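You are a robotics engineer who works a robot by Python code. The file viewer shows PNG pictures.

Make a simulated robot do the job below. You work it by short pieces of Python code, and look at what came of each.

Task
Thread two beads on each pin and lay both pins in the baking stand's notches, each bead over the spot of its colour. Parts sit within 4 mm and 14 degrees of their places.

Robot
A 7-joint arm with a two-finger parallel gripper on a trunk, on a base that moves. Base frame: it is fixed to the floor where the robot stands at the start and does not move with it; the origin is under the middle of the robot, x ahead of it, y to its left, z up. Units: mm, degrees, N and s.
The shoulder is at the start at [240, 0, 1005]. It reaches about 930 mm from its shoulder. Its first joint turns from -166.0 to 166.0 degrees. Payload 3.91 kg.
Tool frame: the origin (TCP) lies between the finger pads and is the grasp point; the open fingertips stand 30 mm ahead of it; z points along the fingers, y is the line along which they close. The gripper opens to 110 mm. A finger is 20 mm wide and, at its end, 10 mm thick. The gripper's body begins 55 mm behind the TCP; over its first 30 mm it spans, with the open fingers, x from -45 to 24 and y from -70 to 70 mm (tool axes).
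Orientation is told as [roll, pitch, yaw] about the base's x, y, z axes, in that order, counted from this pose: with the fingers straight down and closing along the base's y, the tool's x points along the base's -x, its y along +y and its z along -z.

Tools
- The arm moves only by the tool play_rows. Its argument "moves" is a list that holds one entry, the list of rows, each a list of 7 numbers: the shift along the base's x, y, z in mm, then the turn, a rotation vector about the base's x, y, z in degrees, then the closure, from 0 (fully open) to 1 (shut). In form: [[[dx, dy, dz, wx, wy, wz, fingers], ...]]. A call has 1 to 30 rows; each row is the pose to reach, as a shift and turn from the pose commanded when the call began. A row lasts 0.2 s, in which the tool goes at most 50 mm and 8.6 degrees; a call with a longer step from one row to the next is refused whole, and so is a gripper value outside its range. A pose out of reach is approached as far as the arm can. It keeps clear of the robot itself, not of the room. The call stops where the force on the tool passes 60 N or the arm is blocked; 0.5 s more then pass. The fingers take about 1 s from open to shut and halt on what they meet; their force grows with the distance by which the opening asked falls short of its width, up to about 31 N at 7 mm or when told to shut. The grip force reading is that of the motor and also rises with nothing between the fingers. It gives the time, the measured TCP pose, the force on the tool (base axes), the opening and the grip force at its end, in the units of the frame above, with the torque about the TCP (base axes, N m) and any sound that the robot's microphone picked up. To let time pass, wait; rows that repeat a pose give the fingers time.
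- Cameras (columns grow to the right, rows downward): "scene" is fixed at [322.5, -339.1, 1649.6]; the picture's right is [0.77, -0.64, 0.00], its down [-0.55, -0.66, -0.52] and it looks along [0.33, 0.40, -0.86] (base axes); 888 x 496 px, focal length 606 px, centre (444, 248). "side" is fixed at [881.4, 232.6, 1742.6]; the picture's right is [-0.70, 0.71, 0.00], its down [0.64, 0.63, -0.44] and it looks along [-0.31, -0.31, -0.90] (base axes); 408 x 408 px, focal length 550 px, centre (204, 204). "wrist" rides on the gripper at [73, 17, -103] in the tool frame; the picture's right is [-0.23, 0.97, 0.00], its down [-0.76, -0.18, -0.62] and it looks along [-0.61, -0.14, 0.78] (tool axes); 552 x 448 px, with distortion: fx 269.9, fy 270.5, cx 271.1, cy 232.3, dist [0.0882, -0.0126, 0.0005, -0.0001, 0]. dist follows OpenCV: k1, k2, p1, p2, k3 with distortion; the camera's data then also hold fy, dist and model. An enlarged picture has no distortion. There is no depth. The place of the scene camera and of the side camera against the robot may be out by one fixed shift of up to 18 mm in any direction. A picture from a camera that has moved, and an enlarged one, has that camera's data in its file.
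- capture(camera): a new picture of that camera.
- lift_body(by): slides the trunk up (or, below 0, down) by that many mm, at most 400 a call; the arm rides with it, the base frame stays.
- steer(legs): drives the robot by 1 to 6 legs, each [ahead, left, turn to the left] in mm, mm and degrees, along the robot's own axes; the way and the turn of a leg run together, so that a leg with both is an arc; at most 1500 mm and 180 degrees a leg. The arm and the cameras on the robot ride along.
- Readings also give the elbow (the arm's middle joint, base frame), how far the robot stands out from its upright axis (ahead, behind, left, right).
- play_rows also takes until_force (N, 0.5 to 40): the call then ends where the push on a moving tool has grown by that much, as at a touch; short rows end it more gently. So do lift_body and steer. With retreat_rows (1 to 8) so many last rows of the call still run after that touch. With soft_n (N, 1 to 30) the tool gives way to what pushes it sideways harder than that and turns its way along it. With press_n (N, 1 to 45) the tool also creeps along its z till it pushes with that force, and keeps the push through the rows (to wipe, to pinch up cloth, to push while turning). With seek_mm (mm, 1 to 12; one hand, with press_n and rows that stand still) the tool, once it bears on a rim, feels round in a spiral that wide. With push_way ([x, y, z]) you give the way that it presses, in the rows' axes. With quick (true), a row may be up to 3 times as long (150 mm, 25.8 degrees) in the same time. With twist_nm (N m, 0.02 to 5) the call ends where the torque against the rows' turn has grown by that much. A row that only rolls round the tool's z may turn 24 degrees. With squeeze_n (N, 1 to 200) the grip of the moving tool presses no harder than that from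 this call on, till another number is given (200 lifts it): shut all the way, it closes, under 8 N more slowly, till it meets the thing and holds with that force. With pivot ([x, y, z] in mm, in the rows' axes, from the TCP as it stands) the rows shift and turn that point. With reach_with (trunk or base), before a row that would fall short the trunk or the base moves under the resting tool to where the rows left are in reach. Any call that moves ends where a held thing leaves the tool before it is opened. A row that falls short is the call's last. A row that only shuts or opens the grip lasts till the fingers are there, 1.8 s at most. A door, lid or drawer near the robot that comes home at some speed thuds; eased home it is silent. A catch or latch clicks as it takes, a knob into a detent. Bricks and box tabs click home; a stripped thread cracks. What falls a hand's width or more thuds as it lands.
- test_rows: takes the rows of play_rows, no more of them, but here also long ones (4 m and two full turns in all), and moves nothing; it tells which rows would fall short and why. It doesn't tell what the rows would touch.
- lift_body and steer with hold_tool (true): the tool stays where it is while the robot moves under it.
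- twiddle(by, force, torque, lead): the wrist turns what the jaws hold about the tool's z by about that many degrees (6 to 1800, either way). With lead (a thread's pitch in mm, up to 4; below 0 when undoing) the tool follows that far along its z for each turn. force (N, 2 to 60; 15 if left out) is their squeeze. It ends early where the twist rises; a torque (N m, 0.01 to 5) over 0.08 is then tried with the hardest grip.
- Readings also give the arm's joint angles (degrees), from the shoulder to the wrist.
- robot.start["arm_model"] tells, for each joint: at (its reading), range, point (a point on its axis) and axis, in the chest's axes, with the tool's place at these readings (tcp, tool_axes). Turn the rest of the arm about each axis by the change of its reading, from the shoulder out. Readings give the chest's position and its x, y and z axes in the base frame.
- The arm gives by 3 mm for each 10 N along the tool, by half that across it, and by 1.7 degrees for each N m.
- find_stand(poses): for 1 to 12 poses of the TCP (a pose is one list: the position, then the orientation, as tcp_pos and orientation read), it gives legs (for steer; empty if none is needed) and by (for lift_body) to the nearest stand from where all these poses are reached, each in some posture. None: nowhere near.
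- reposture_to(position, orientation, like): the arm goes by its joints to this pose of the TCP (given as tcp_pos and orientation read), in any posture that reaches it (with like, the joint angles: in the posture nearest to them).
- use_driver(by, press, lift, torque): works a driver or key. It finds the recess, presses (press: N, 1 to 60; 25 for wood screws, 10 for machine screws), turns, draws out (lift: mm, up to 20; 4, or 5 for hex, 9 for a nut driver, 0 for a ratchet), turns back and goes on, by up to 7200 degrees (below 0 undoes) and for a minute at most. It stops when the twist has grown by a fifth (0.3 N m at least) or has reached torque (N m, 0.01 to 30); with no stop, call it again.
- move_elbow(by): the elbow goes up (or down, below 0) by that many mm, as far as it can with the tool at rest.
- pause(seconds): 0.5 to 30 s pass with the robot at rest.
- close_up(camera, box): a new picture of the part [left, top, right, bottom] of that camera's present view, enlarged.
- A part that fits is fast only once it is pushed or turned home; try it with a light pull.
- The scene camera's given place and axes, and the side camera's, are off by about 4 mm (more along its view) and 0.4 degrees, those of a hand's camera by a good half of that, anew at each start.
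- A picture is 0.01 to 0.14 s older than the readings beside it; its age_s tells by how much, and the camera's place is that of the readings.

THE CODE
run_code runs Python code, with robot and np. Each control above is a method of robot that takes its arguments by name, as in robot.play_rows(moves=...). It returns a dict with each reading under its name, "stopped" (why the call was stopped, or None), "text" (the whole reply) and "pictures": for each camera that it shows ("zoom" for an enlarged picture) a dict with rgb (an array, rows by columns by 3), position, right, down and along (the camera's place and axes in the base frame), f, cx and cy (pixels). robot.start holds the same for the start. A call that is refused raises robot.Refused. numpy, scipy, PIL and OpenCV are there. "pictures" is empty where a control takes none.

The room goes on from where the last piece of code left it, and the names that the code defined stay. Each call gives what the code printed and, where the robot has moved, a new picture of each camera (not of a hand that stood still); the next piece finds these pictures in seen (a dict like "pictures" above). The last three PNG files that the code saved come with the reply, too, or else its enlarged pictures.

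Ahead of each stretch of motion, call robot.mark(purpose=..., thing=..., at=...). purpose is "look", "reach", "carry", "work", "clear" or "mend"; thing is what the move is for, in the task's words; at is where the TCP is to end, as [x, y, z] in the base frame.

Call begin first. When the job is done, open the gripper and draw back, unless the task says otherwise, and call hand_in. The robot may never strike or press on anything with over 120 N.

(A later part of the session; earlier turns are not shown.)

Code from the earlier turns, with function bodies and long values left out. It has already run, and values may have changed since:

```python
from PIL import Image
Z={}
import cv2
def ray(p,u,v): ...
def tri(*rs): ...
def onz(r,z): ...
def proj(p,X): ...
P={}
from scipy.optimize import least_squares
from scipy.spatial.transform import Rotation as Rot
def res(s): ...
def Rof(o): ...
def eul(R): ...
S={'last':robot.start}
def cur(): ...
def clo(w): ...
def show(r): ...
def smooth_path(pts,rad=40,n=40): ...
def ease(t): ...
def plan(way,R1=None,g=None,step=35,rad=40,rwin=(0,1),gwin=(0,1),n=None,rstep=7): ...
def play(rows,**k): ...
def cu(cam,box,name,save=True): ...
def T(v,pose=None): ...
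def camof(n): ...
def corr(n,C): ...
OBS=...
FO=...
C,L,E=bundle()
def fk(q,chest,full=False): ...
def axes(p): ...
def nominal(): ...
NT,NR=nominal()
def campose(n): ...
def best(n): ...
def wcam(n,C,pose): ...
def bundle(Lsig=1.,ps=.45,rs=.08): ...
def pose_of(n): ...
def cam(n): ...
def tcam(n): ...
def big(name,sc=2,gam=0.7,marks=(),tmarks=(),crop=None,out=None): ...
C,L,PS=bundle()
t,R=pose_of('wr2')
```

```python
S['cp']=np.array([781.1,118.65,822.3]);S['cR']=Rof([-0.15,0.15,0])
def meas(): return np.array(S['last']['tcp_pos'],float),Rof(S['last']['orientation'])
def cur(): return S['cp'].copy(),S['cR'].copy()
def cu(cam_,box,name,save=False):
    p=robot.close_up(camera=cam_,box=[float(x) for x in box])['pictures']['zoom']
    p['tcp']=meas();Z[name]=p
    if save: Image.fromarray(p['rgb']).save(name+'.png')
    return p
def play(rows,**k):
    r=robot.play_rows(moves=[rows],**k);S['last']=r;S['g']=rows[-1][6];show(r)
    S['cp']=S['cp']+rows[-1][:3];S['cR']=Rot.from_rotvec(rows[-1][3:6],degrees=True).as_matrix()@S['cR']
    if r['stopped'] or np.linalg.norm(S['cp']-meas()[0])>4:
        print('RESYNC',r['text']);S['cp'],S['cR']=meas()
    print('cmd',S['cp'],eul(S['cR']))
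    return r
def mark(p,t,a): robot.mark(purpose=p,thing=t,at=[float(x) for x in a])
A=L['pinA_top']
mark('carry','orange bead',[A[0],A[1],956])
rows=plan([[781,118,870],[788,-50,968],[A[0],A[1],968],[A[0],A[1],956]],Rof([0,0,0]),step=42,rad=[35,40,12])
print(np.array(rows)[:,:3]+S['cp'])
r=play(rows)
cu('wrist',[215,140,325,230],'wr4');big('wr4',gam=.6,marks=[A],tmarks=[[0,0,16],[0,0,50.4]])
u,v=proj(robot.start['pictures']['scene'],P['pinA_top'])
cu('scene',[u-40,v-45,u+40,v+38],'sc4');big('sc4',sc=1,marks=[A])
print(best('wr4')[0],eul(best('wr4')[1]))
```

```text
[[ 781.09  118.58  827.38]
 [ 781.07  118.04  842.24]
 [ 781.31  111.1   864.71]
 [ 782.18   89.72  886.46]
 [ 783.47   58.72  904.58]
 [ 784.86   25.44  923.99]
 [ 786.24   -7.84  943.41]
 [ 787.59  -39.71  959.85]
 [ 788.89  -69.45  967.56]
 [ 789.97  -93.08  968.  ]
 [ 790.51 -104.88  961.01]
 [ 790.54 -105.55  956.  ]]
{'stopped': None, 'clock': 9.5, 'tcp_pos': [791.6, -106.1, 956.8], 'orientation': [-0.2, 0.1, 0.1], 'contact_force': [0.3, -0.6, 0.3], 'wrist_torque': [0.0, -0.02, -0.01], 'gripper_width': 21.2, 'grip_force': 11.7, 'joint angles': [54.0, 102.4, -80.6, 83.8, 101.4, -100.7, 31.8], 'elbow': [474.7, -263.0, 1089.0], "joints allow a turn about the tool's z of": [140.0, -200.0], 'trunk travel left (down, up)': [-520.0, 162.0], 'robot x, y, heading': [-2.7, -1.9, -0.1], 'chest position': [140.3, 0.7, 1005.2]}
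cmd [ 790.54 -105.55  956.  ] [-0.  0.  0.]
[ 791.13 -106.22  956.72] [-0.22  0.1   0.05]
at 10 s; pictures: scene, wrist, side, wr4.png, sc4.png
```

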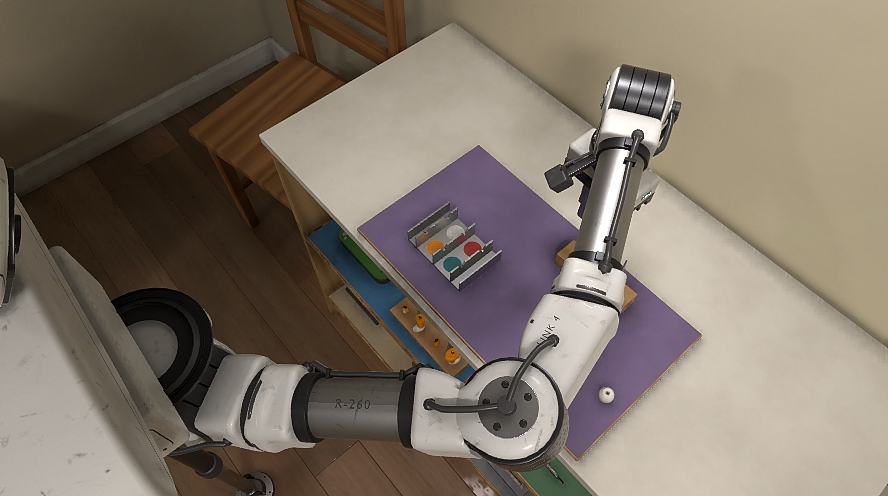

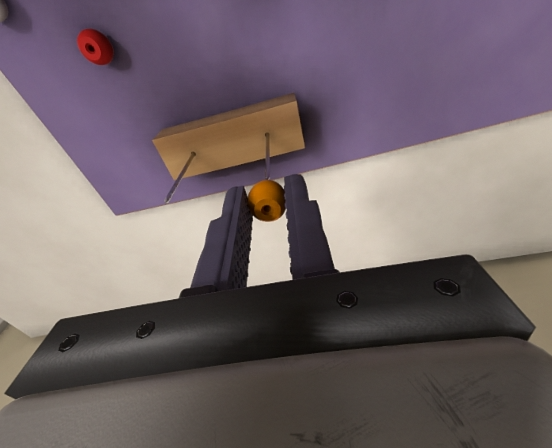

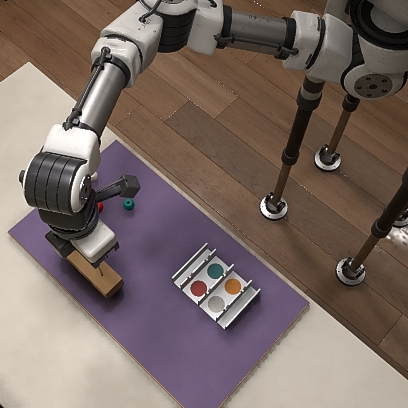

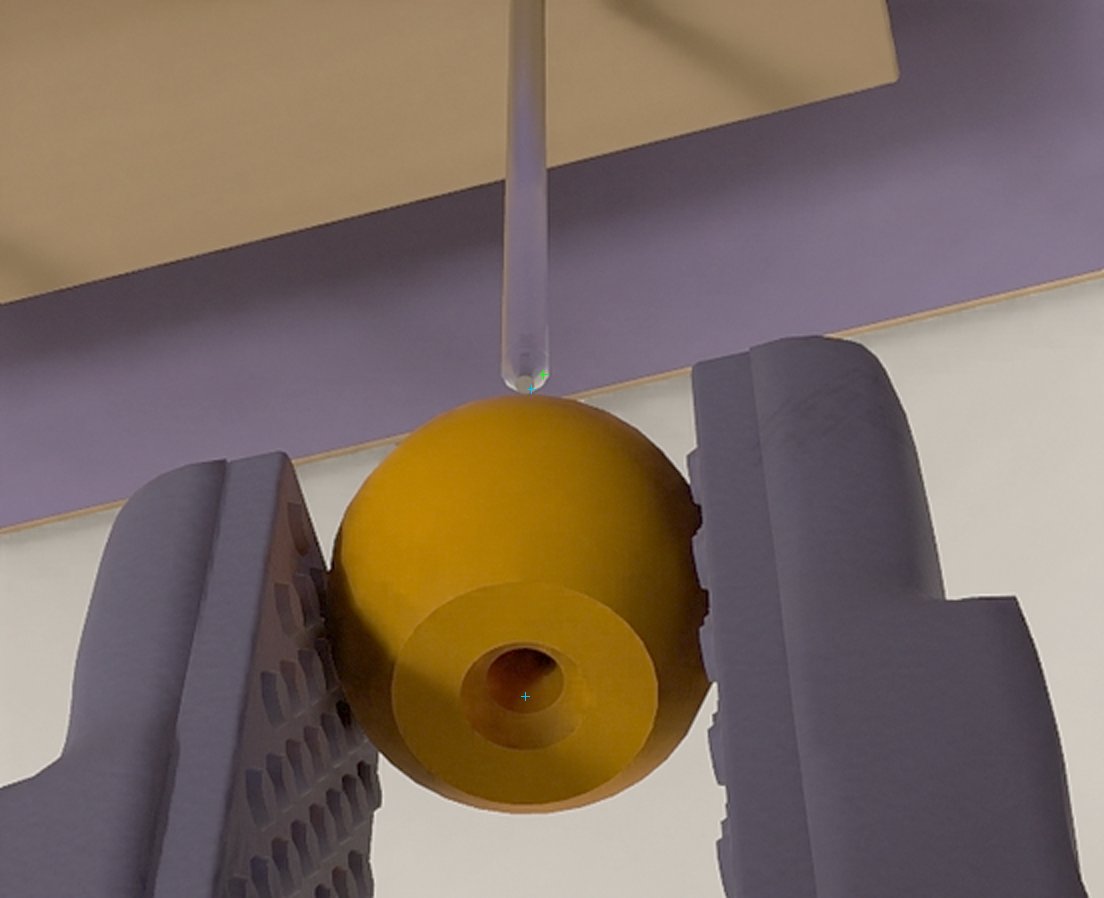

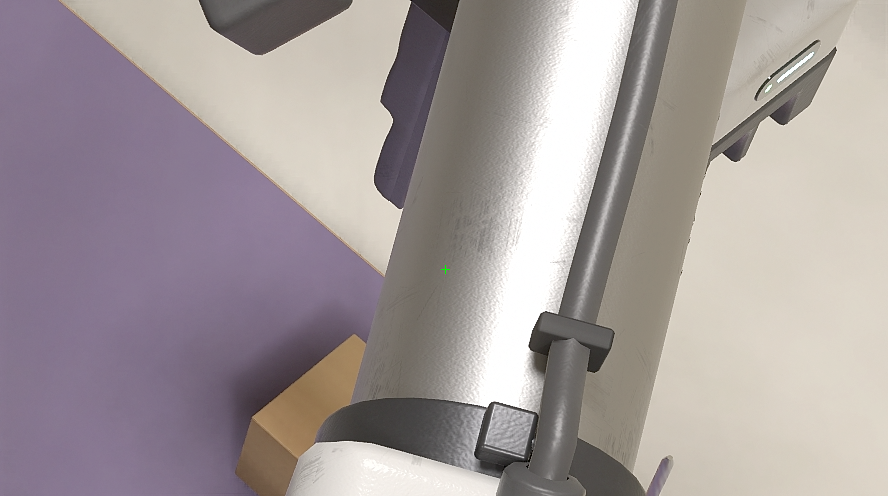

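```python
for z in(50,51,52): print(onz(ray(tcam('wr4'),525/2,383/2),z))
print(onz(ray(tcam('wr4'),524.5/2,695/2),16))
cu('wrist',[140,85,320,215],'wr4b');big('wr4b',marks=[L[k] for k in('pinA_bot','pinB_bot','pinB_top','blk1','blk2','blk3','blk4','blk2b')])
cu('wrist',[45,8,145,88],'wr4r');big('wr4r',marks=[L['red']])
cu('side',[62,220,130,288],'si4');big('si4',marks=[A])
```

```text
[ 0.67 -0.23 50.  ]
[ 0.17 -0.36 51.  ]
[-0.32 -0.49 52.  ]
[ 0.08 -0.02 16.  ]
at 10 s; pictures: wr4b.png, wr4r.png, si4.png
```

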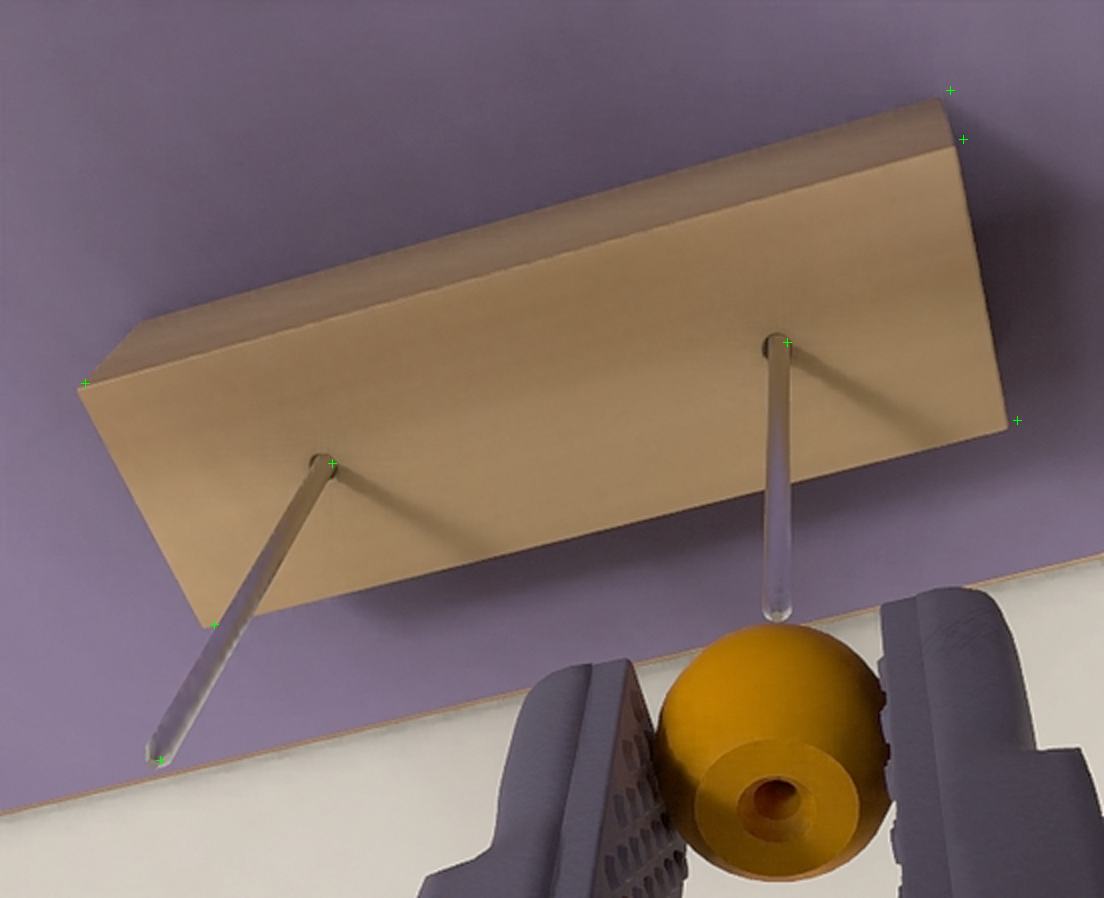

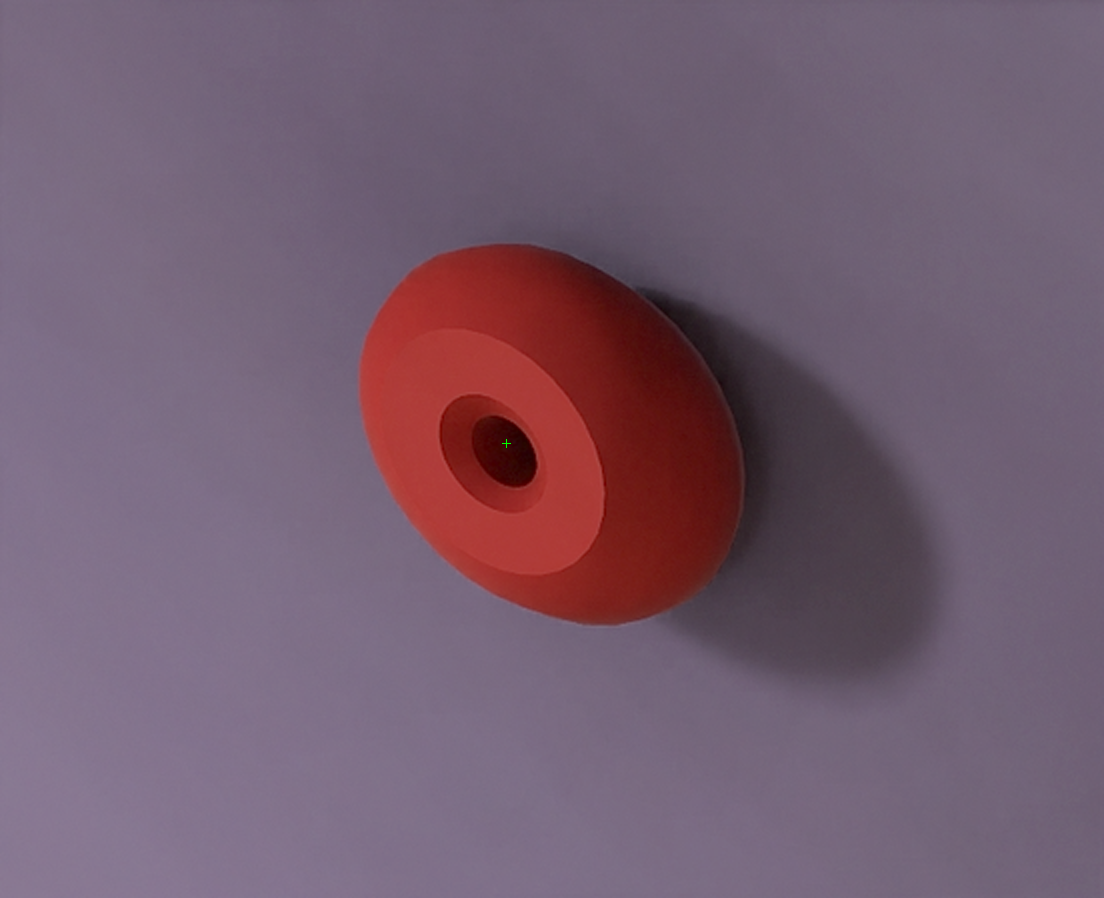

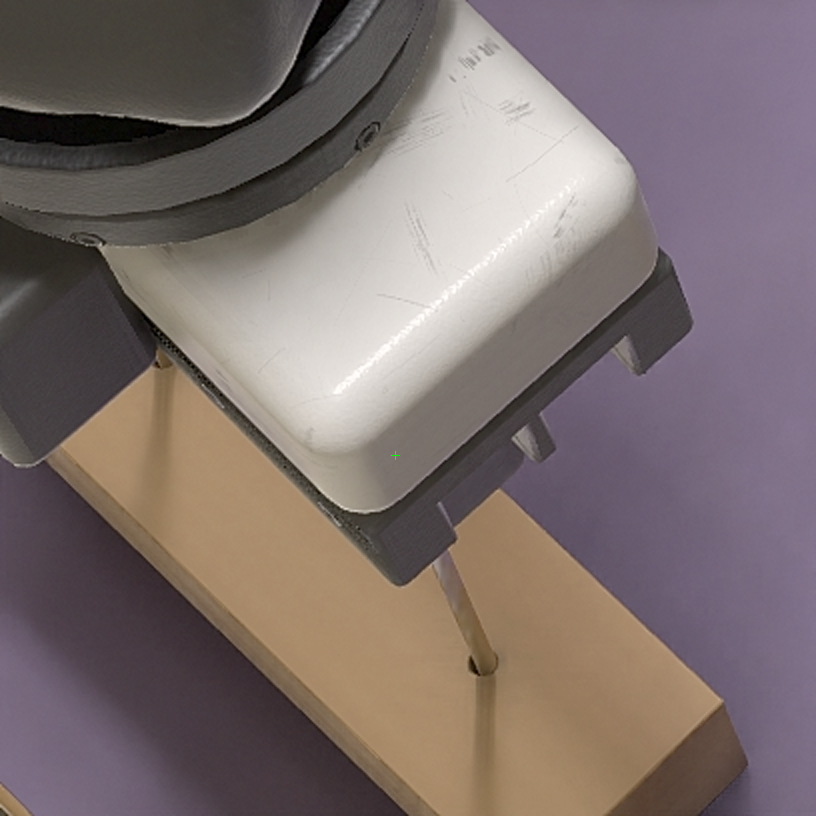

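```python
OBS+=[('wr4','pinA_top',525/2,383/2,2),('wr4b','pinA_bot',779/2,346/2,1.3),('wr4b','pinB_bot',323/2,465/2,1.3),('wr4b','pinB_top',154/2,762/2,1.5),
('wr4b','blk2b',940/2,98/2,1.3),('wr4b','blk2',956/2,146/2,1.3),('wr4b','blk1',1008/2,429/2,1.3),('wr4b','blk3',78/2,388/2,1.3),('wr4b','blk4',204/2,629/2,1.3),('wr4r','red',493/2,452/2,1.5)]
C,L,PS=bundle()
t,R=pose_of('wr4')
for k in('pinA_top','pinA_bot','pinB_top','pinB_bot','red','teal','white'): print(k,L[k],R.T@(L[k]-t))
mark('work','orange bead onto pin',[L['pinA_bot'][0],L['pinA_bot'][1],854])
rows=[[0,-0.3,-4.5*i,0,0,0,1.] for i in range(1,12)]
for i in range(5,11): rows[i][0]+=0.15*(i-4);rows[i][1]-=0.12*(i-4)
r=play(rows,until_force=8)
cu('wrist',[215,160,325,250],'wr5');big('wr5',gam=.6,marks=[L['pinA_top']],tmarks=[[0,0,16]])
```

```text
cost 19.13939620457561 256 max 1.8877014642446408
{'sh': array([ 4.9 , -1.44, -6.78]), 'sc': array([-0.92, -1.11, -1.18,  0.02,  0.07,  0.12]), 'si': array([ 1.36,  0.98,  0.57,  0.17, -0.  ,  0.01]), 'wr': array([ 3.4 ,  2.26, -0.37, -0.09,  0.19,  0.  ]), 'L': np.float64(30.038951116676525), 'hw': np.float64(9.682929519772802), 'dw': np.float64(0.6723886579976897)}
[ 518.9  418.2 1041.8] [ 518.57  418.66 1041.96] [-0.05  0.1  -0.11]
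[779.  117.7 886.1] [779.02 118.18 886.23] [ 0.08 -0.18  0.1 ]
[780.9 117.1 824.4] [780.69 116.64 823.86] [ 0.13 -0.12  0.08]
[ 791.6 -106.1  956.8] [ 790.96 -105.77  956.68] [-0.18  0.13  0.08]
pinA_top [ 790.58 -106.23  905.68] [ 0.26 -0.29 51.  ]
pinA_bot [ 792.35 -107.64  819.03] [ -1.7   -1.45 137.65]
pinB_top [ 792.56 -175.96  905.53] [ -1.62 -70.03  51.36]
pinB_bot [ 794.25 -177.84  819.19] [ -3.5  -71.64 137.7 ]
red [ 708.1  -223.48  807.91] [  82.68 -117.13  149.32]
teal [ 663.18 -185.46  808.12] [127.56 -79.06 149.09]
white [ 671.95 -281.61  808.4 ] [ 118.91 -175.22  149.09]
{'stopped': None, 'clock': 12.2, 'tcp_pos': [790.6, -105.3, 907.2], 'orientation': [-0.2, 0.1, 0.1], 'contact_force': [0.0, -0.6, -0.1], 'wrist_torque': [0.02, -0.01, -0.01], 'gripper_width': 21.2, 'grip_force': 11.5, 'joint angles': [55.0, 98.9, -83.7, 86.9, 98.5, -96.9, 32.8], 'elbow': [472.3, -268.4, 1065.2], "joints allow a turn about the tool's z of": [140.0, -200.0], 'trunk travel left (down, up)': [-520.0, 162.0], 'robot x, y, heading': [-2.7, -1.9, -0.1], 'chest position': [140.2, 0.7, 1005.0]}
cmd [ 791.44 -106.57  906.5 ] [-0.  0.  0.]
at 12 s; pictures: scene, wrist, side, wr5.png
```

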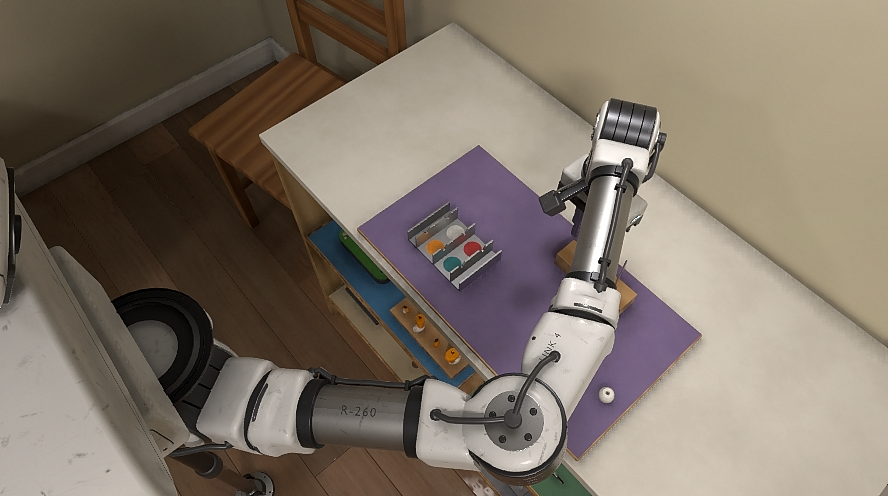

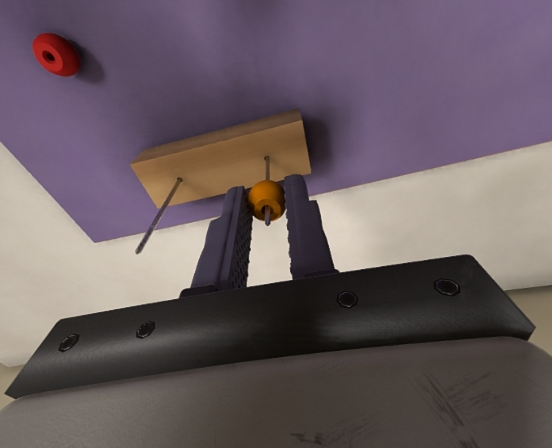

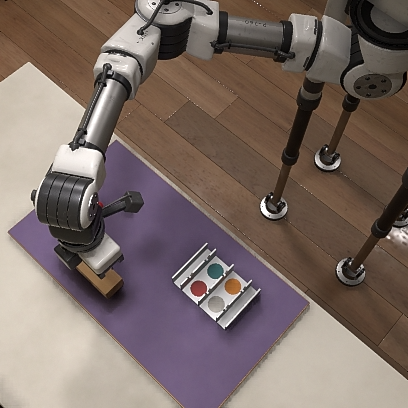

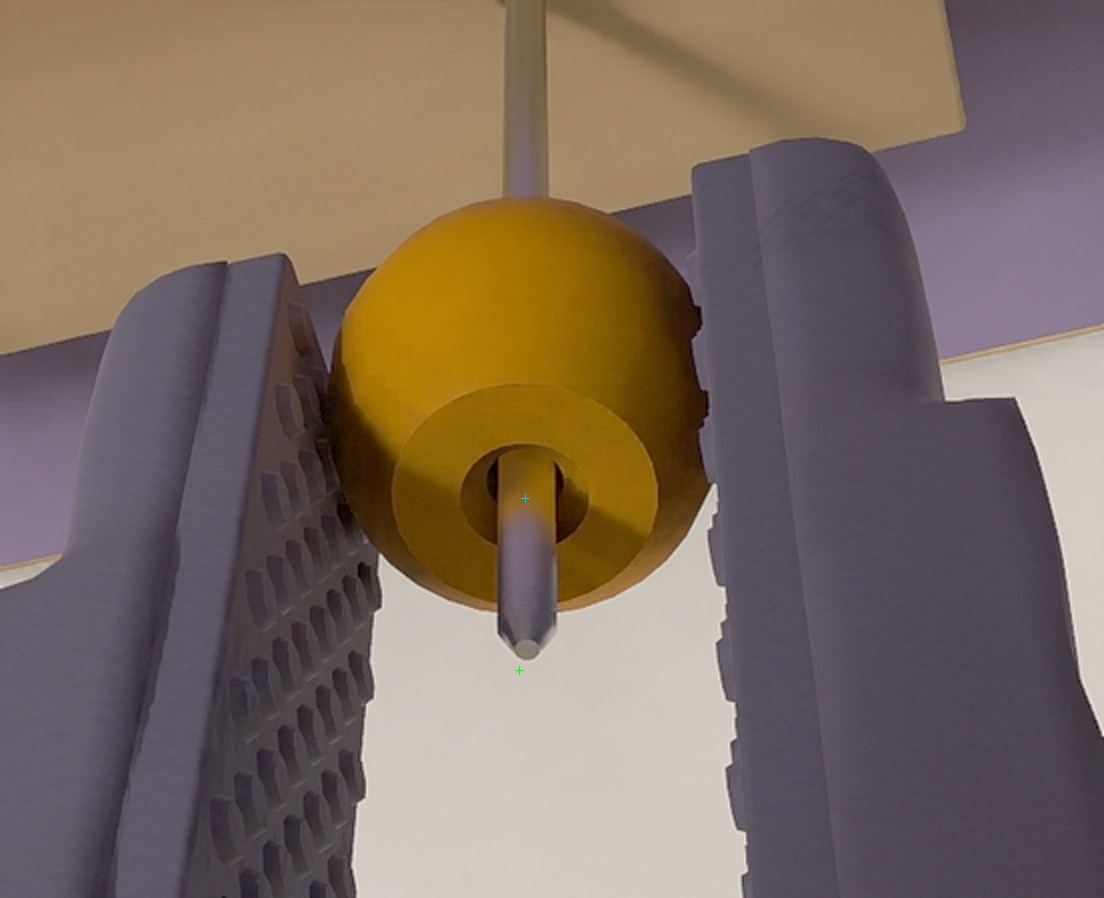

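```python
def line(d,step=4.8,g=None):
    d=np.array(d,float);n=max(1,int(np.ceil(np.linalg.norm(d)/step)))
    return [[*map(float,d*i/n),0,0,0,S['g'] if g is None else g] for i in range(1,n+1)]
r=play(line(np.array([792.3,-107.8,854.7])-S['cp']),until_force=6)
cu('wrist',[215,160,325,250],'wr6');big('wr6',gam=.6,tmarks=[[0,0,16]])
cu('side',[62,230,130,298],'si6');big('si6')
print(best('wr6')[0])
```

```text
{'stopped': None, 'clock': 14.7, 'tcp_pos': [793.0, -107.2, 856.0], 'orientation': [-0.2, 0.1, 0.1], 'contact_force': [-0.1, 0.2, 0.2], 'wrist_torque': [-0.01, 0.01, 0.01], 'gripper_width': 21.2, 'grip_force': 11.9, 'joint angles': [55.3, 95.2, -87.2, 88.3, 95.0, -93.1, 33.1], 'elbow': [473.6, -274.0, 1039.4], "joints allow a turn about the tool's z of": [140.0, -200.0], 'trunk travel left (down, up)': [-520.0, 162.0], 'robot x, y, heading': [-2.7, -1.9, -0.1], 'chest position': [140.3, 0.7, 1004.7]}
cmd [ 792.3 -107.8  854.7] [-0.  0.  0.]
[ 791.95 -107.8   855.64]
at 15 s; pictures: scene, wrist, side, wr6.png, si6.png
```

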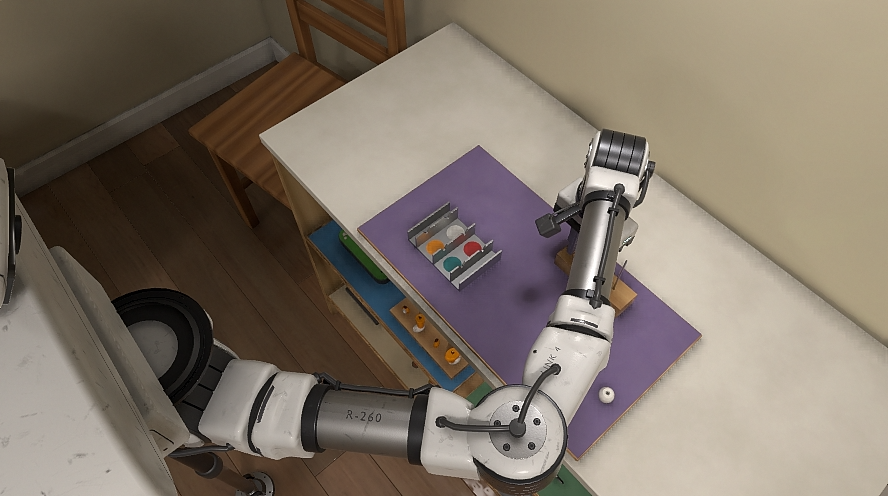

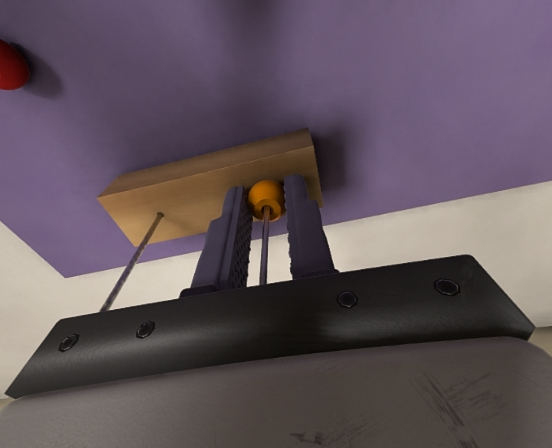

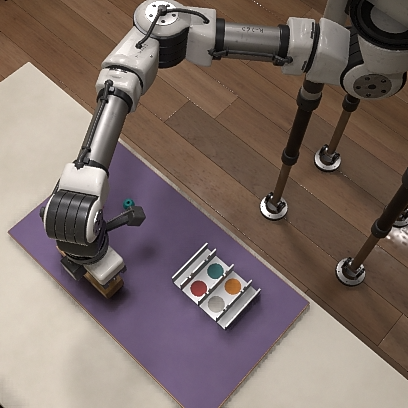

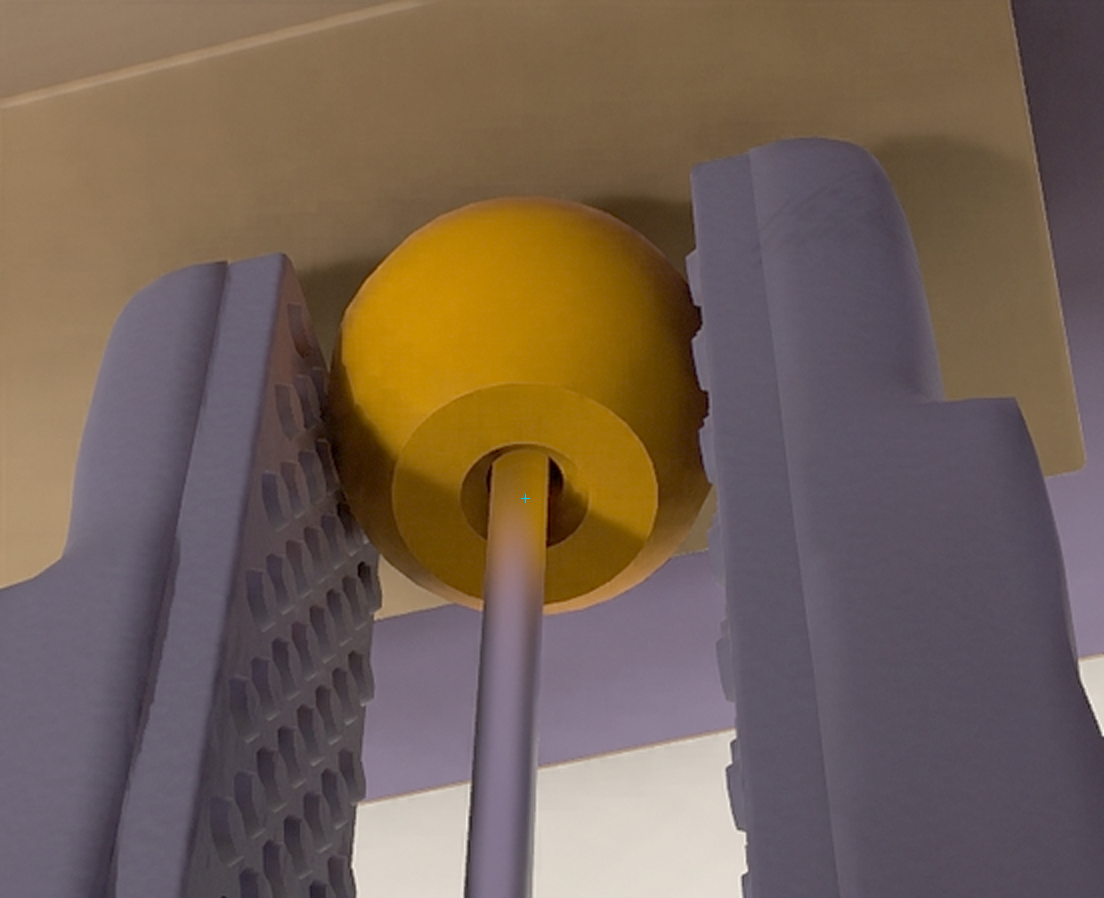

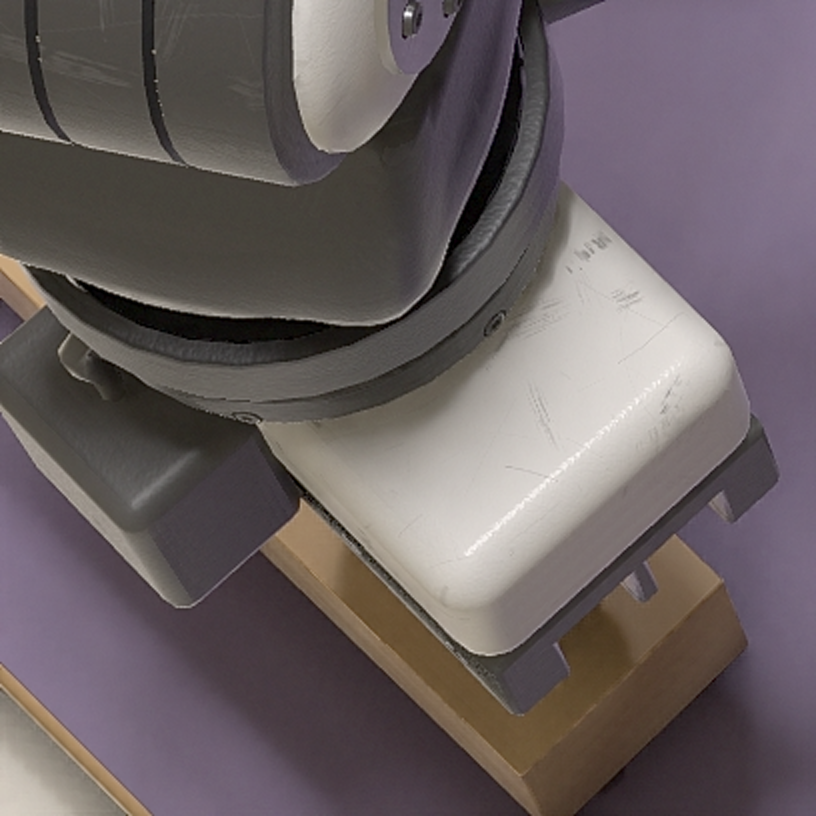

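```python
mark('clear','orange bead',[792.3,-107.8,950])
r=play([[0,0,0,0,0,0,clo(38)]])
cu('wrist',[215,160,325,250],'wr7');big('wr7',gam=.6,tmarks=[[0,0,16],[0,0,18.2]])
print(best('wr7')[0])
```

```text
{'stopped': None, 'clock': 15.5, 'tcp_pos': [792.9, -107.4, 856.1], 'orientation': [0.2, -0.2, 0.1], 'contact_force': [-0.4, 0.2, -0.6], 'mean force': [0.13, -0.23, 0.34], 'wrist_torque': [0.01, 0.01, -0.02], 'gripper_width': 38.2, 'grip_force': 0.0, 'joint angles': [55.6, 95.0, -87.0, 88.5, 95.0, -92.8, 33.0], 'elbow': [471.2, -275.1, 1036.0], "joints allow a turn about the tool's z of": [140.0, -200.0], 'trunk travel left (down, up)': [-520.0, 162.0], 'robot x, y, heading': [-2.7, -1.9, -0.1], 'chest position': [140.2, 0.7, 1004.7]}
cmd [ 792.3 -107.8  854.7] [-0.  0.  0.]
[ 791.42 -108.2   855.45]
at 16 s; pictures: scene, wrist, side, wr7.png
```

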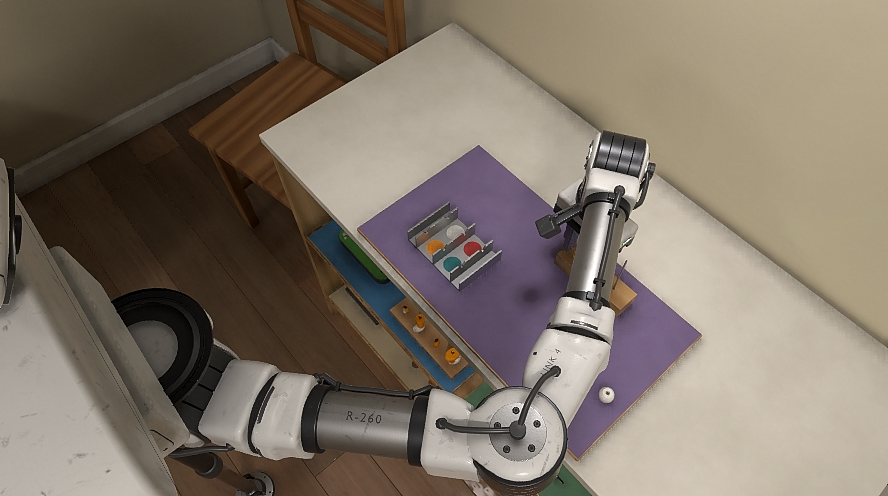

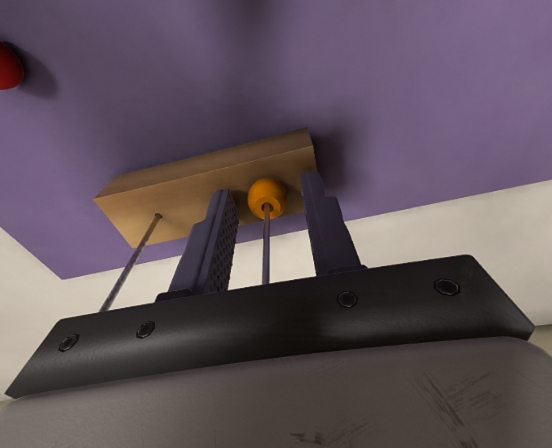

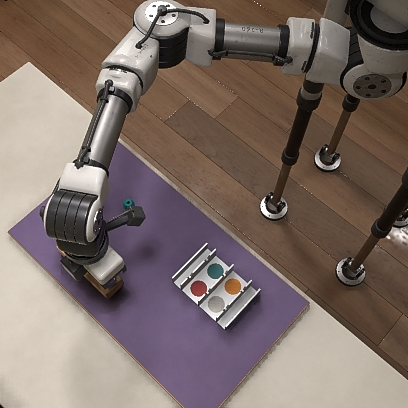

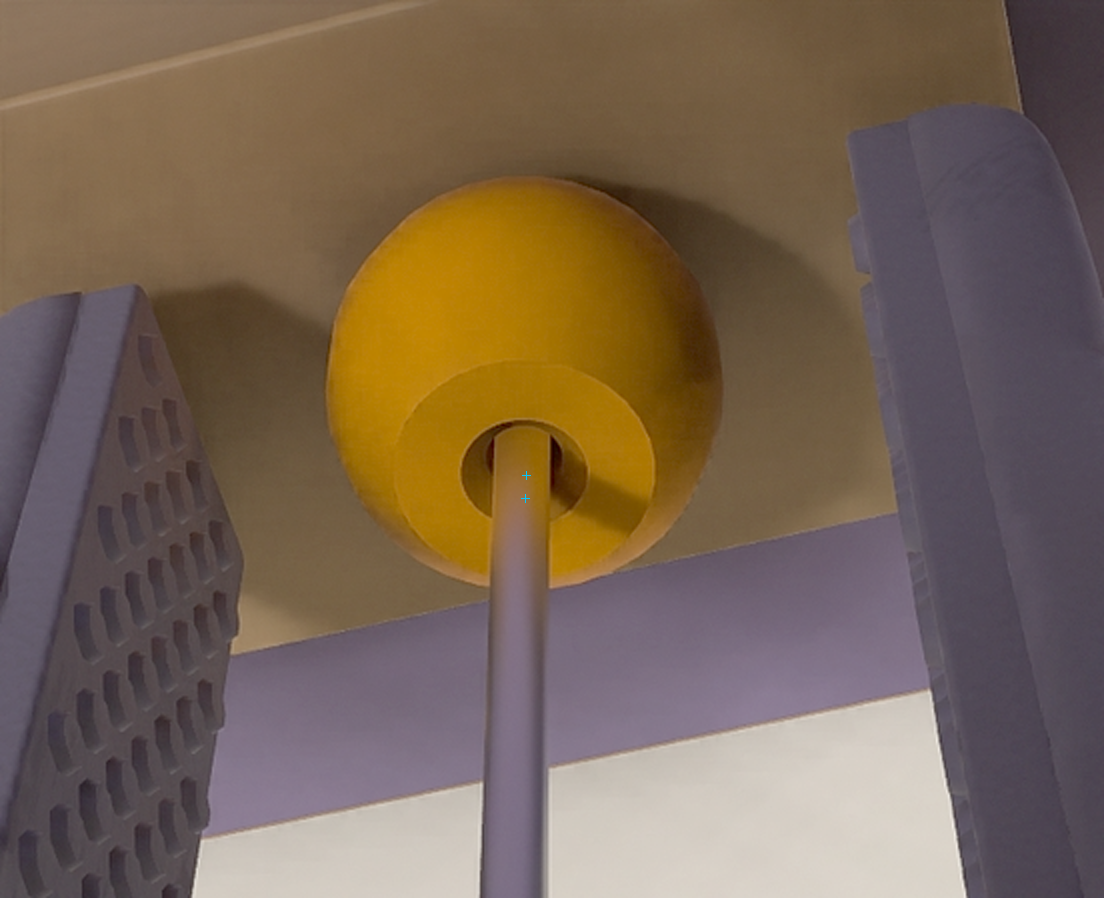

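```python
b=L['teal'];g=[b[0],b[1],822.9]
mark('reach','teal bead',g)
rows=plan([[788,-107.8,880],[745,-112,888],[b[0],b[1],872],g],step=36,rad=[20,30,30])
print(np.array(rows)[:,:3]+S['cp'])
print(robot.test_rows(moves=[rows])['text'])
r=play(rows)
cu('wrist',[215,150,325,240],'wr8');big('wr8',gam=.55,marks=[b],tmarks=[[0,0,16]])
print(best('wr8')[0])
```

```text
[[ 791.42 -107.8   859.85]
 [ 785.85 -108.12  873.78]
 [ 765.43 -110.02  884.19]
 [ 737.9  -120.37  885.66]
 [ 712.61 -141.08  881.67]
 [ 688.32 -162.89  876.92]
 [ 668.53 -180.65  865.31]
 [ 663.19 -185.45  843.29]
 [ 663.18 -185.46  828.13]
 [ 663.18 -185.46  822.9 ]]
every row is in reach
{'stopped': None, 'clock': 18.0, 'tcp_pos': [662.5, -185.6, 823.1], 'orientation': [0.2, -0.1, 0.1], 'contact_force': [-0.6, -0.5, -0.1], 'wrist_torque': [0.03, -0.02, 0.01], 'gripper_width': 38.2, 'grip_force': 0.0, 'joint angles': [79.7, 91.2, -88.2, 111.9, 91.8, -91.0, 32.1], 'elbow': [341.4, -348.6, 1020.3], "joints allow a turn about the tool's z of": [140.0, -200.0], 'trunk travel left (down, up)': [-520.0, 162.0], 'robot x, y, heading': [-2.7, -1.9, -0.1], 'chest position': [139.4, 0.0, 1011.6]}
cmd [ 663.18 -185.46  822.9 ] [-0.  0.  0.]
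[ 662.42 -185.31  823.35]
at 18 s; pictures: scene, wrist, side, wr8.png
```

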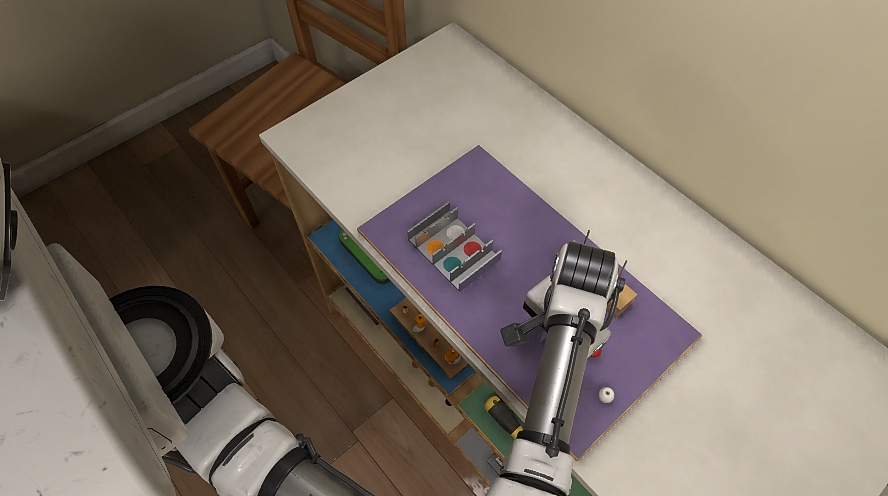

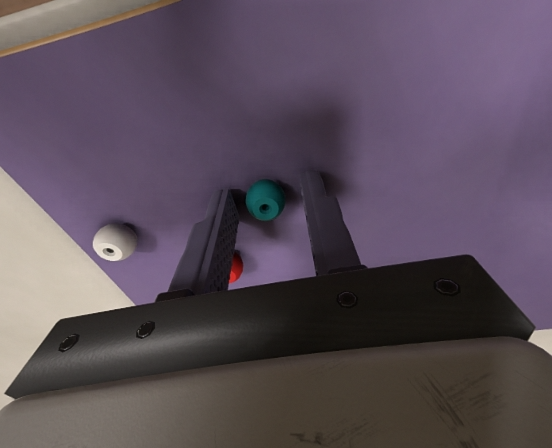

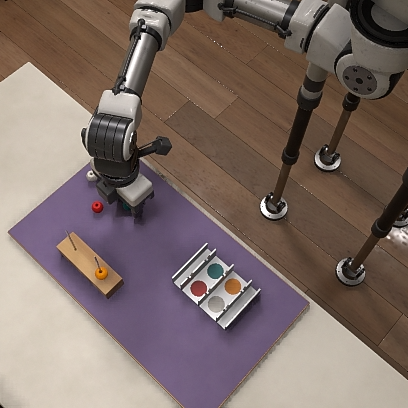

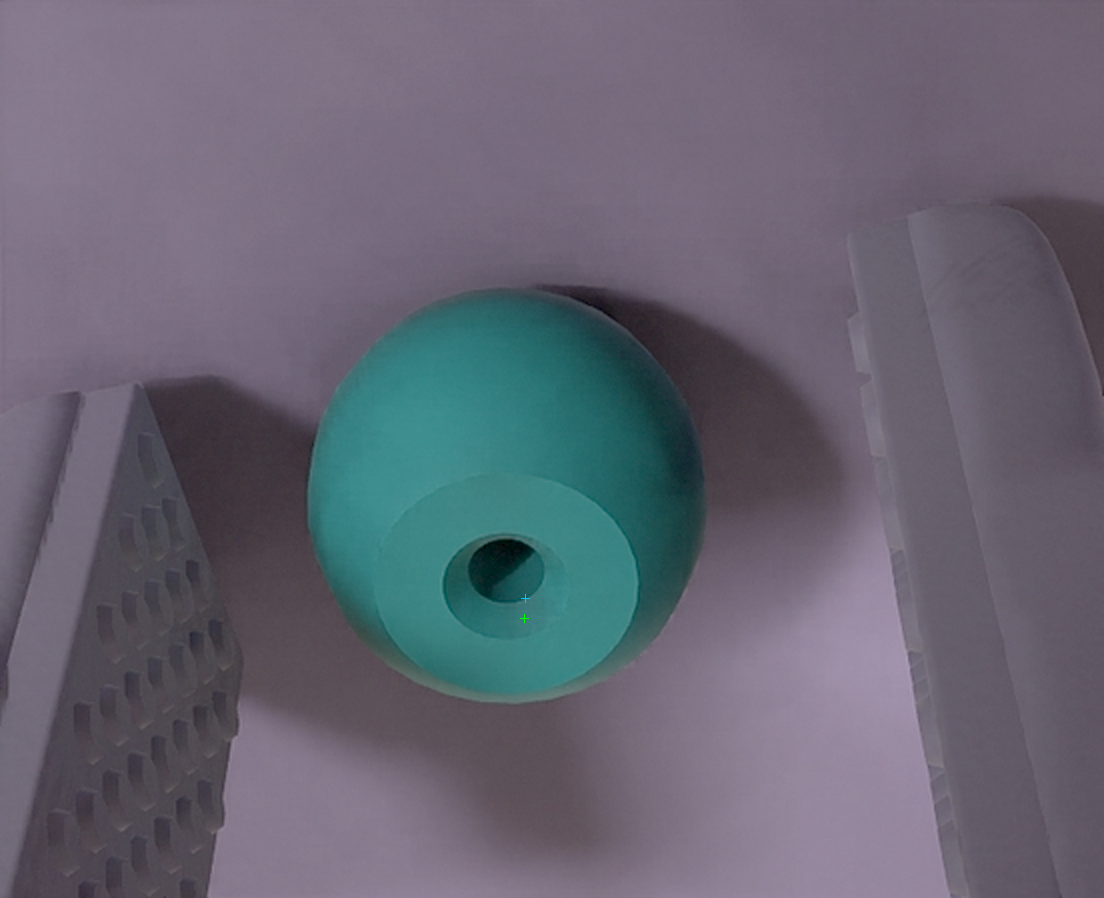

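```python
cu('wrist',[65,202,165,282],'wr8w');big('wr8w',marks=[L['white']])
r=play([[0,-0.7,-1.0,0,0,0,1.0]])
cu('wrist',[215,150,325,240],'wr9')
cu('scene',[560,222,650,300],'sc9');cu('side',[52,220,120,288],'si9')
big('sc9',sc=2,marks=[L['pinA_top'],L['pinB_top']],crop=[250,0,650,300]);big('si9',marks=[L['pinA_top'],L['pinB_top']])
```

```text
{'stopped': None, 'clock': 19.1, 'tcp_pos': [663.7, -186.7, 821.0], 'orientation': [0.2, -0.1, 0.1], 'contact_force': [-0.1, 0.0, -0.7], 'wrist_torque': [-0.01, 0.02, -0.02], 'gripper_width': 24.0, 'grip_force': 0.1, 'joint angles': [79.7, 91.1, -88.2, 111.7, 91.7, -90.9, 31.9], 'elbow': [338.8, -349.8, 1020.7], "joints allow a turn about the tool's z of": [140.0, -200.0], 'trunk travel left (down, up)': [-525.0, 157.0], 'robot x, y, heading': [-2.7, -1.9, -0.1], 'chest position': [141.0, 0.6, 1009.6]}
cmd [ 663.18 -186.16  821.9 ] [-0.  0.  0.]
at 19 s; pictures: scene, wrist, side, wr8w.png, sc9.png, si9.png
```

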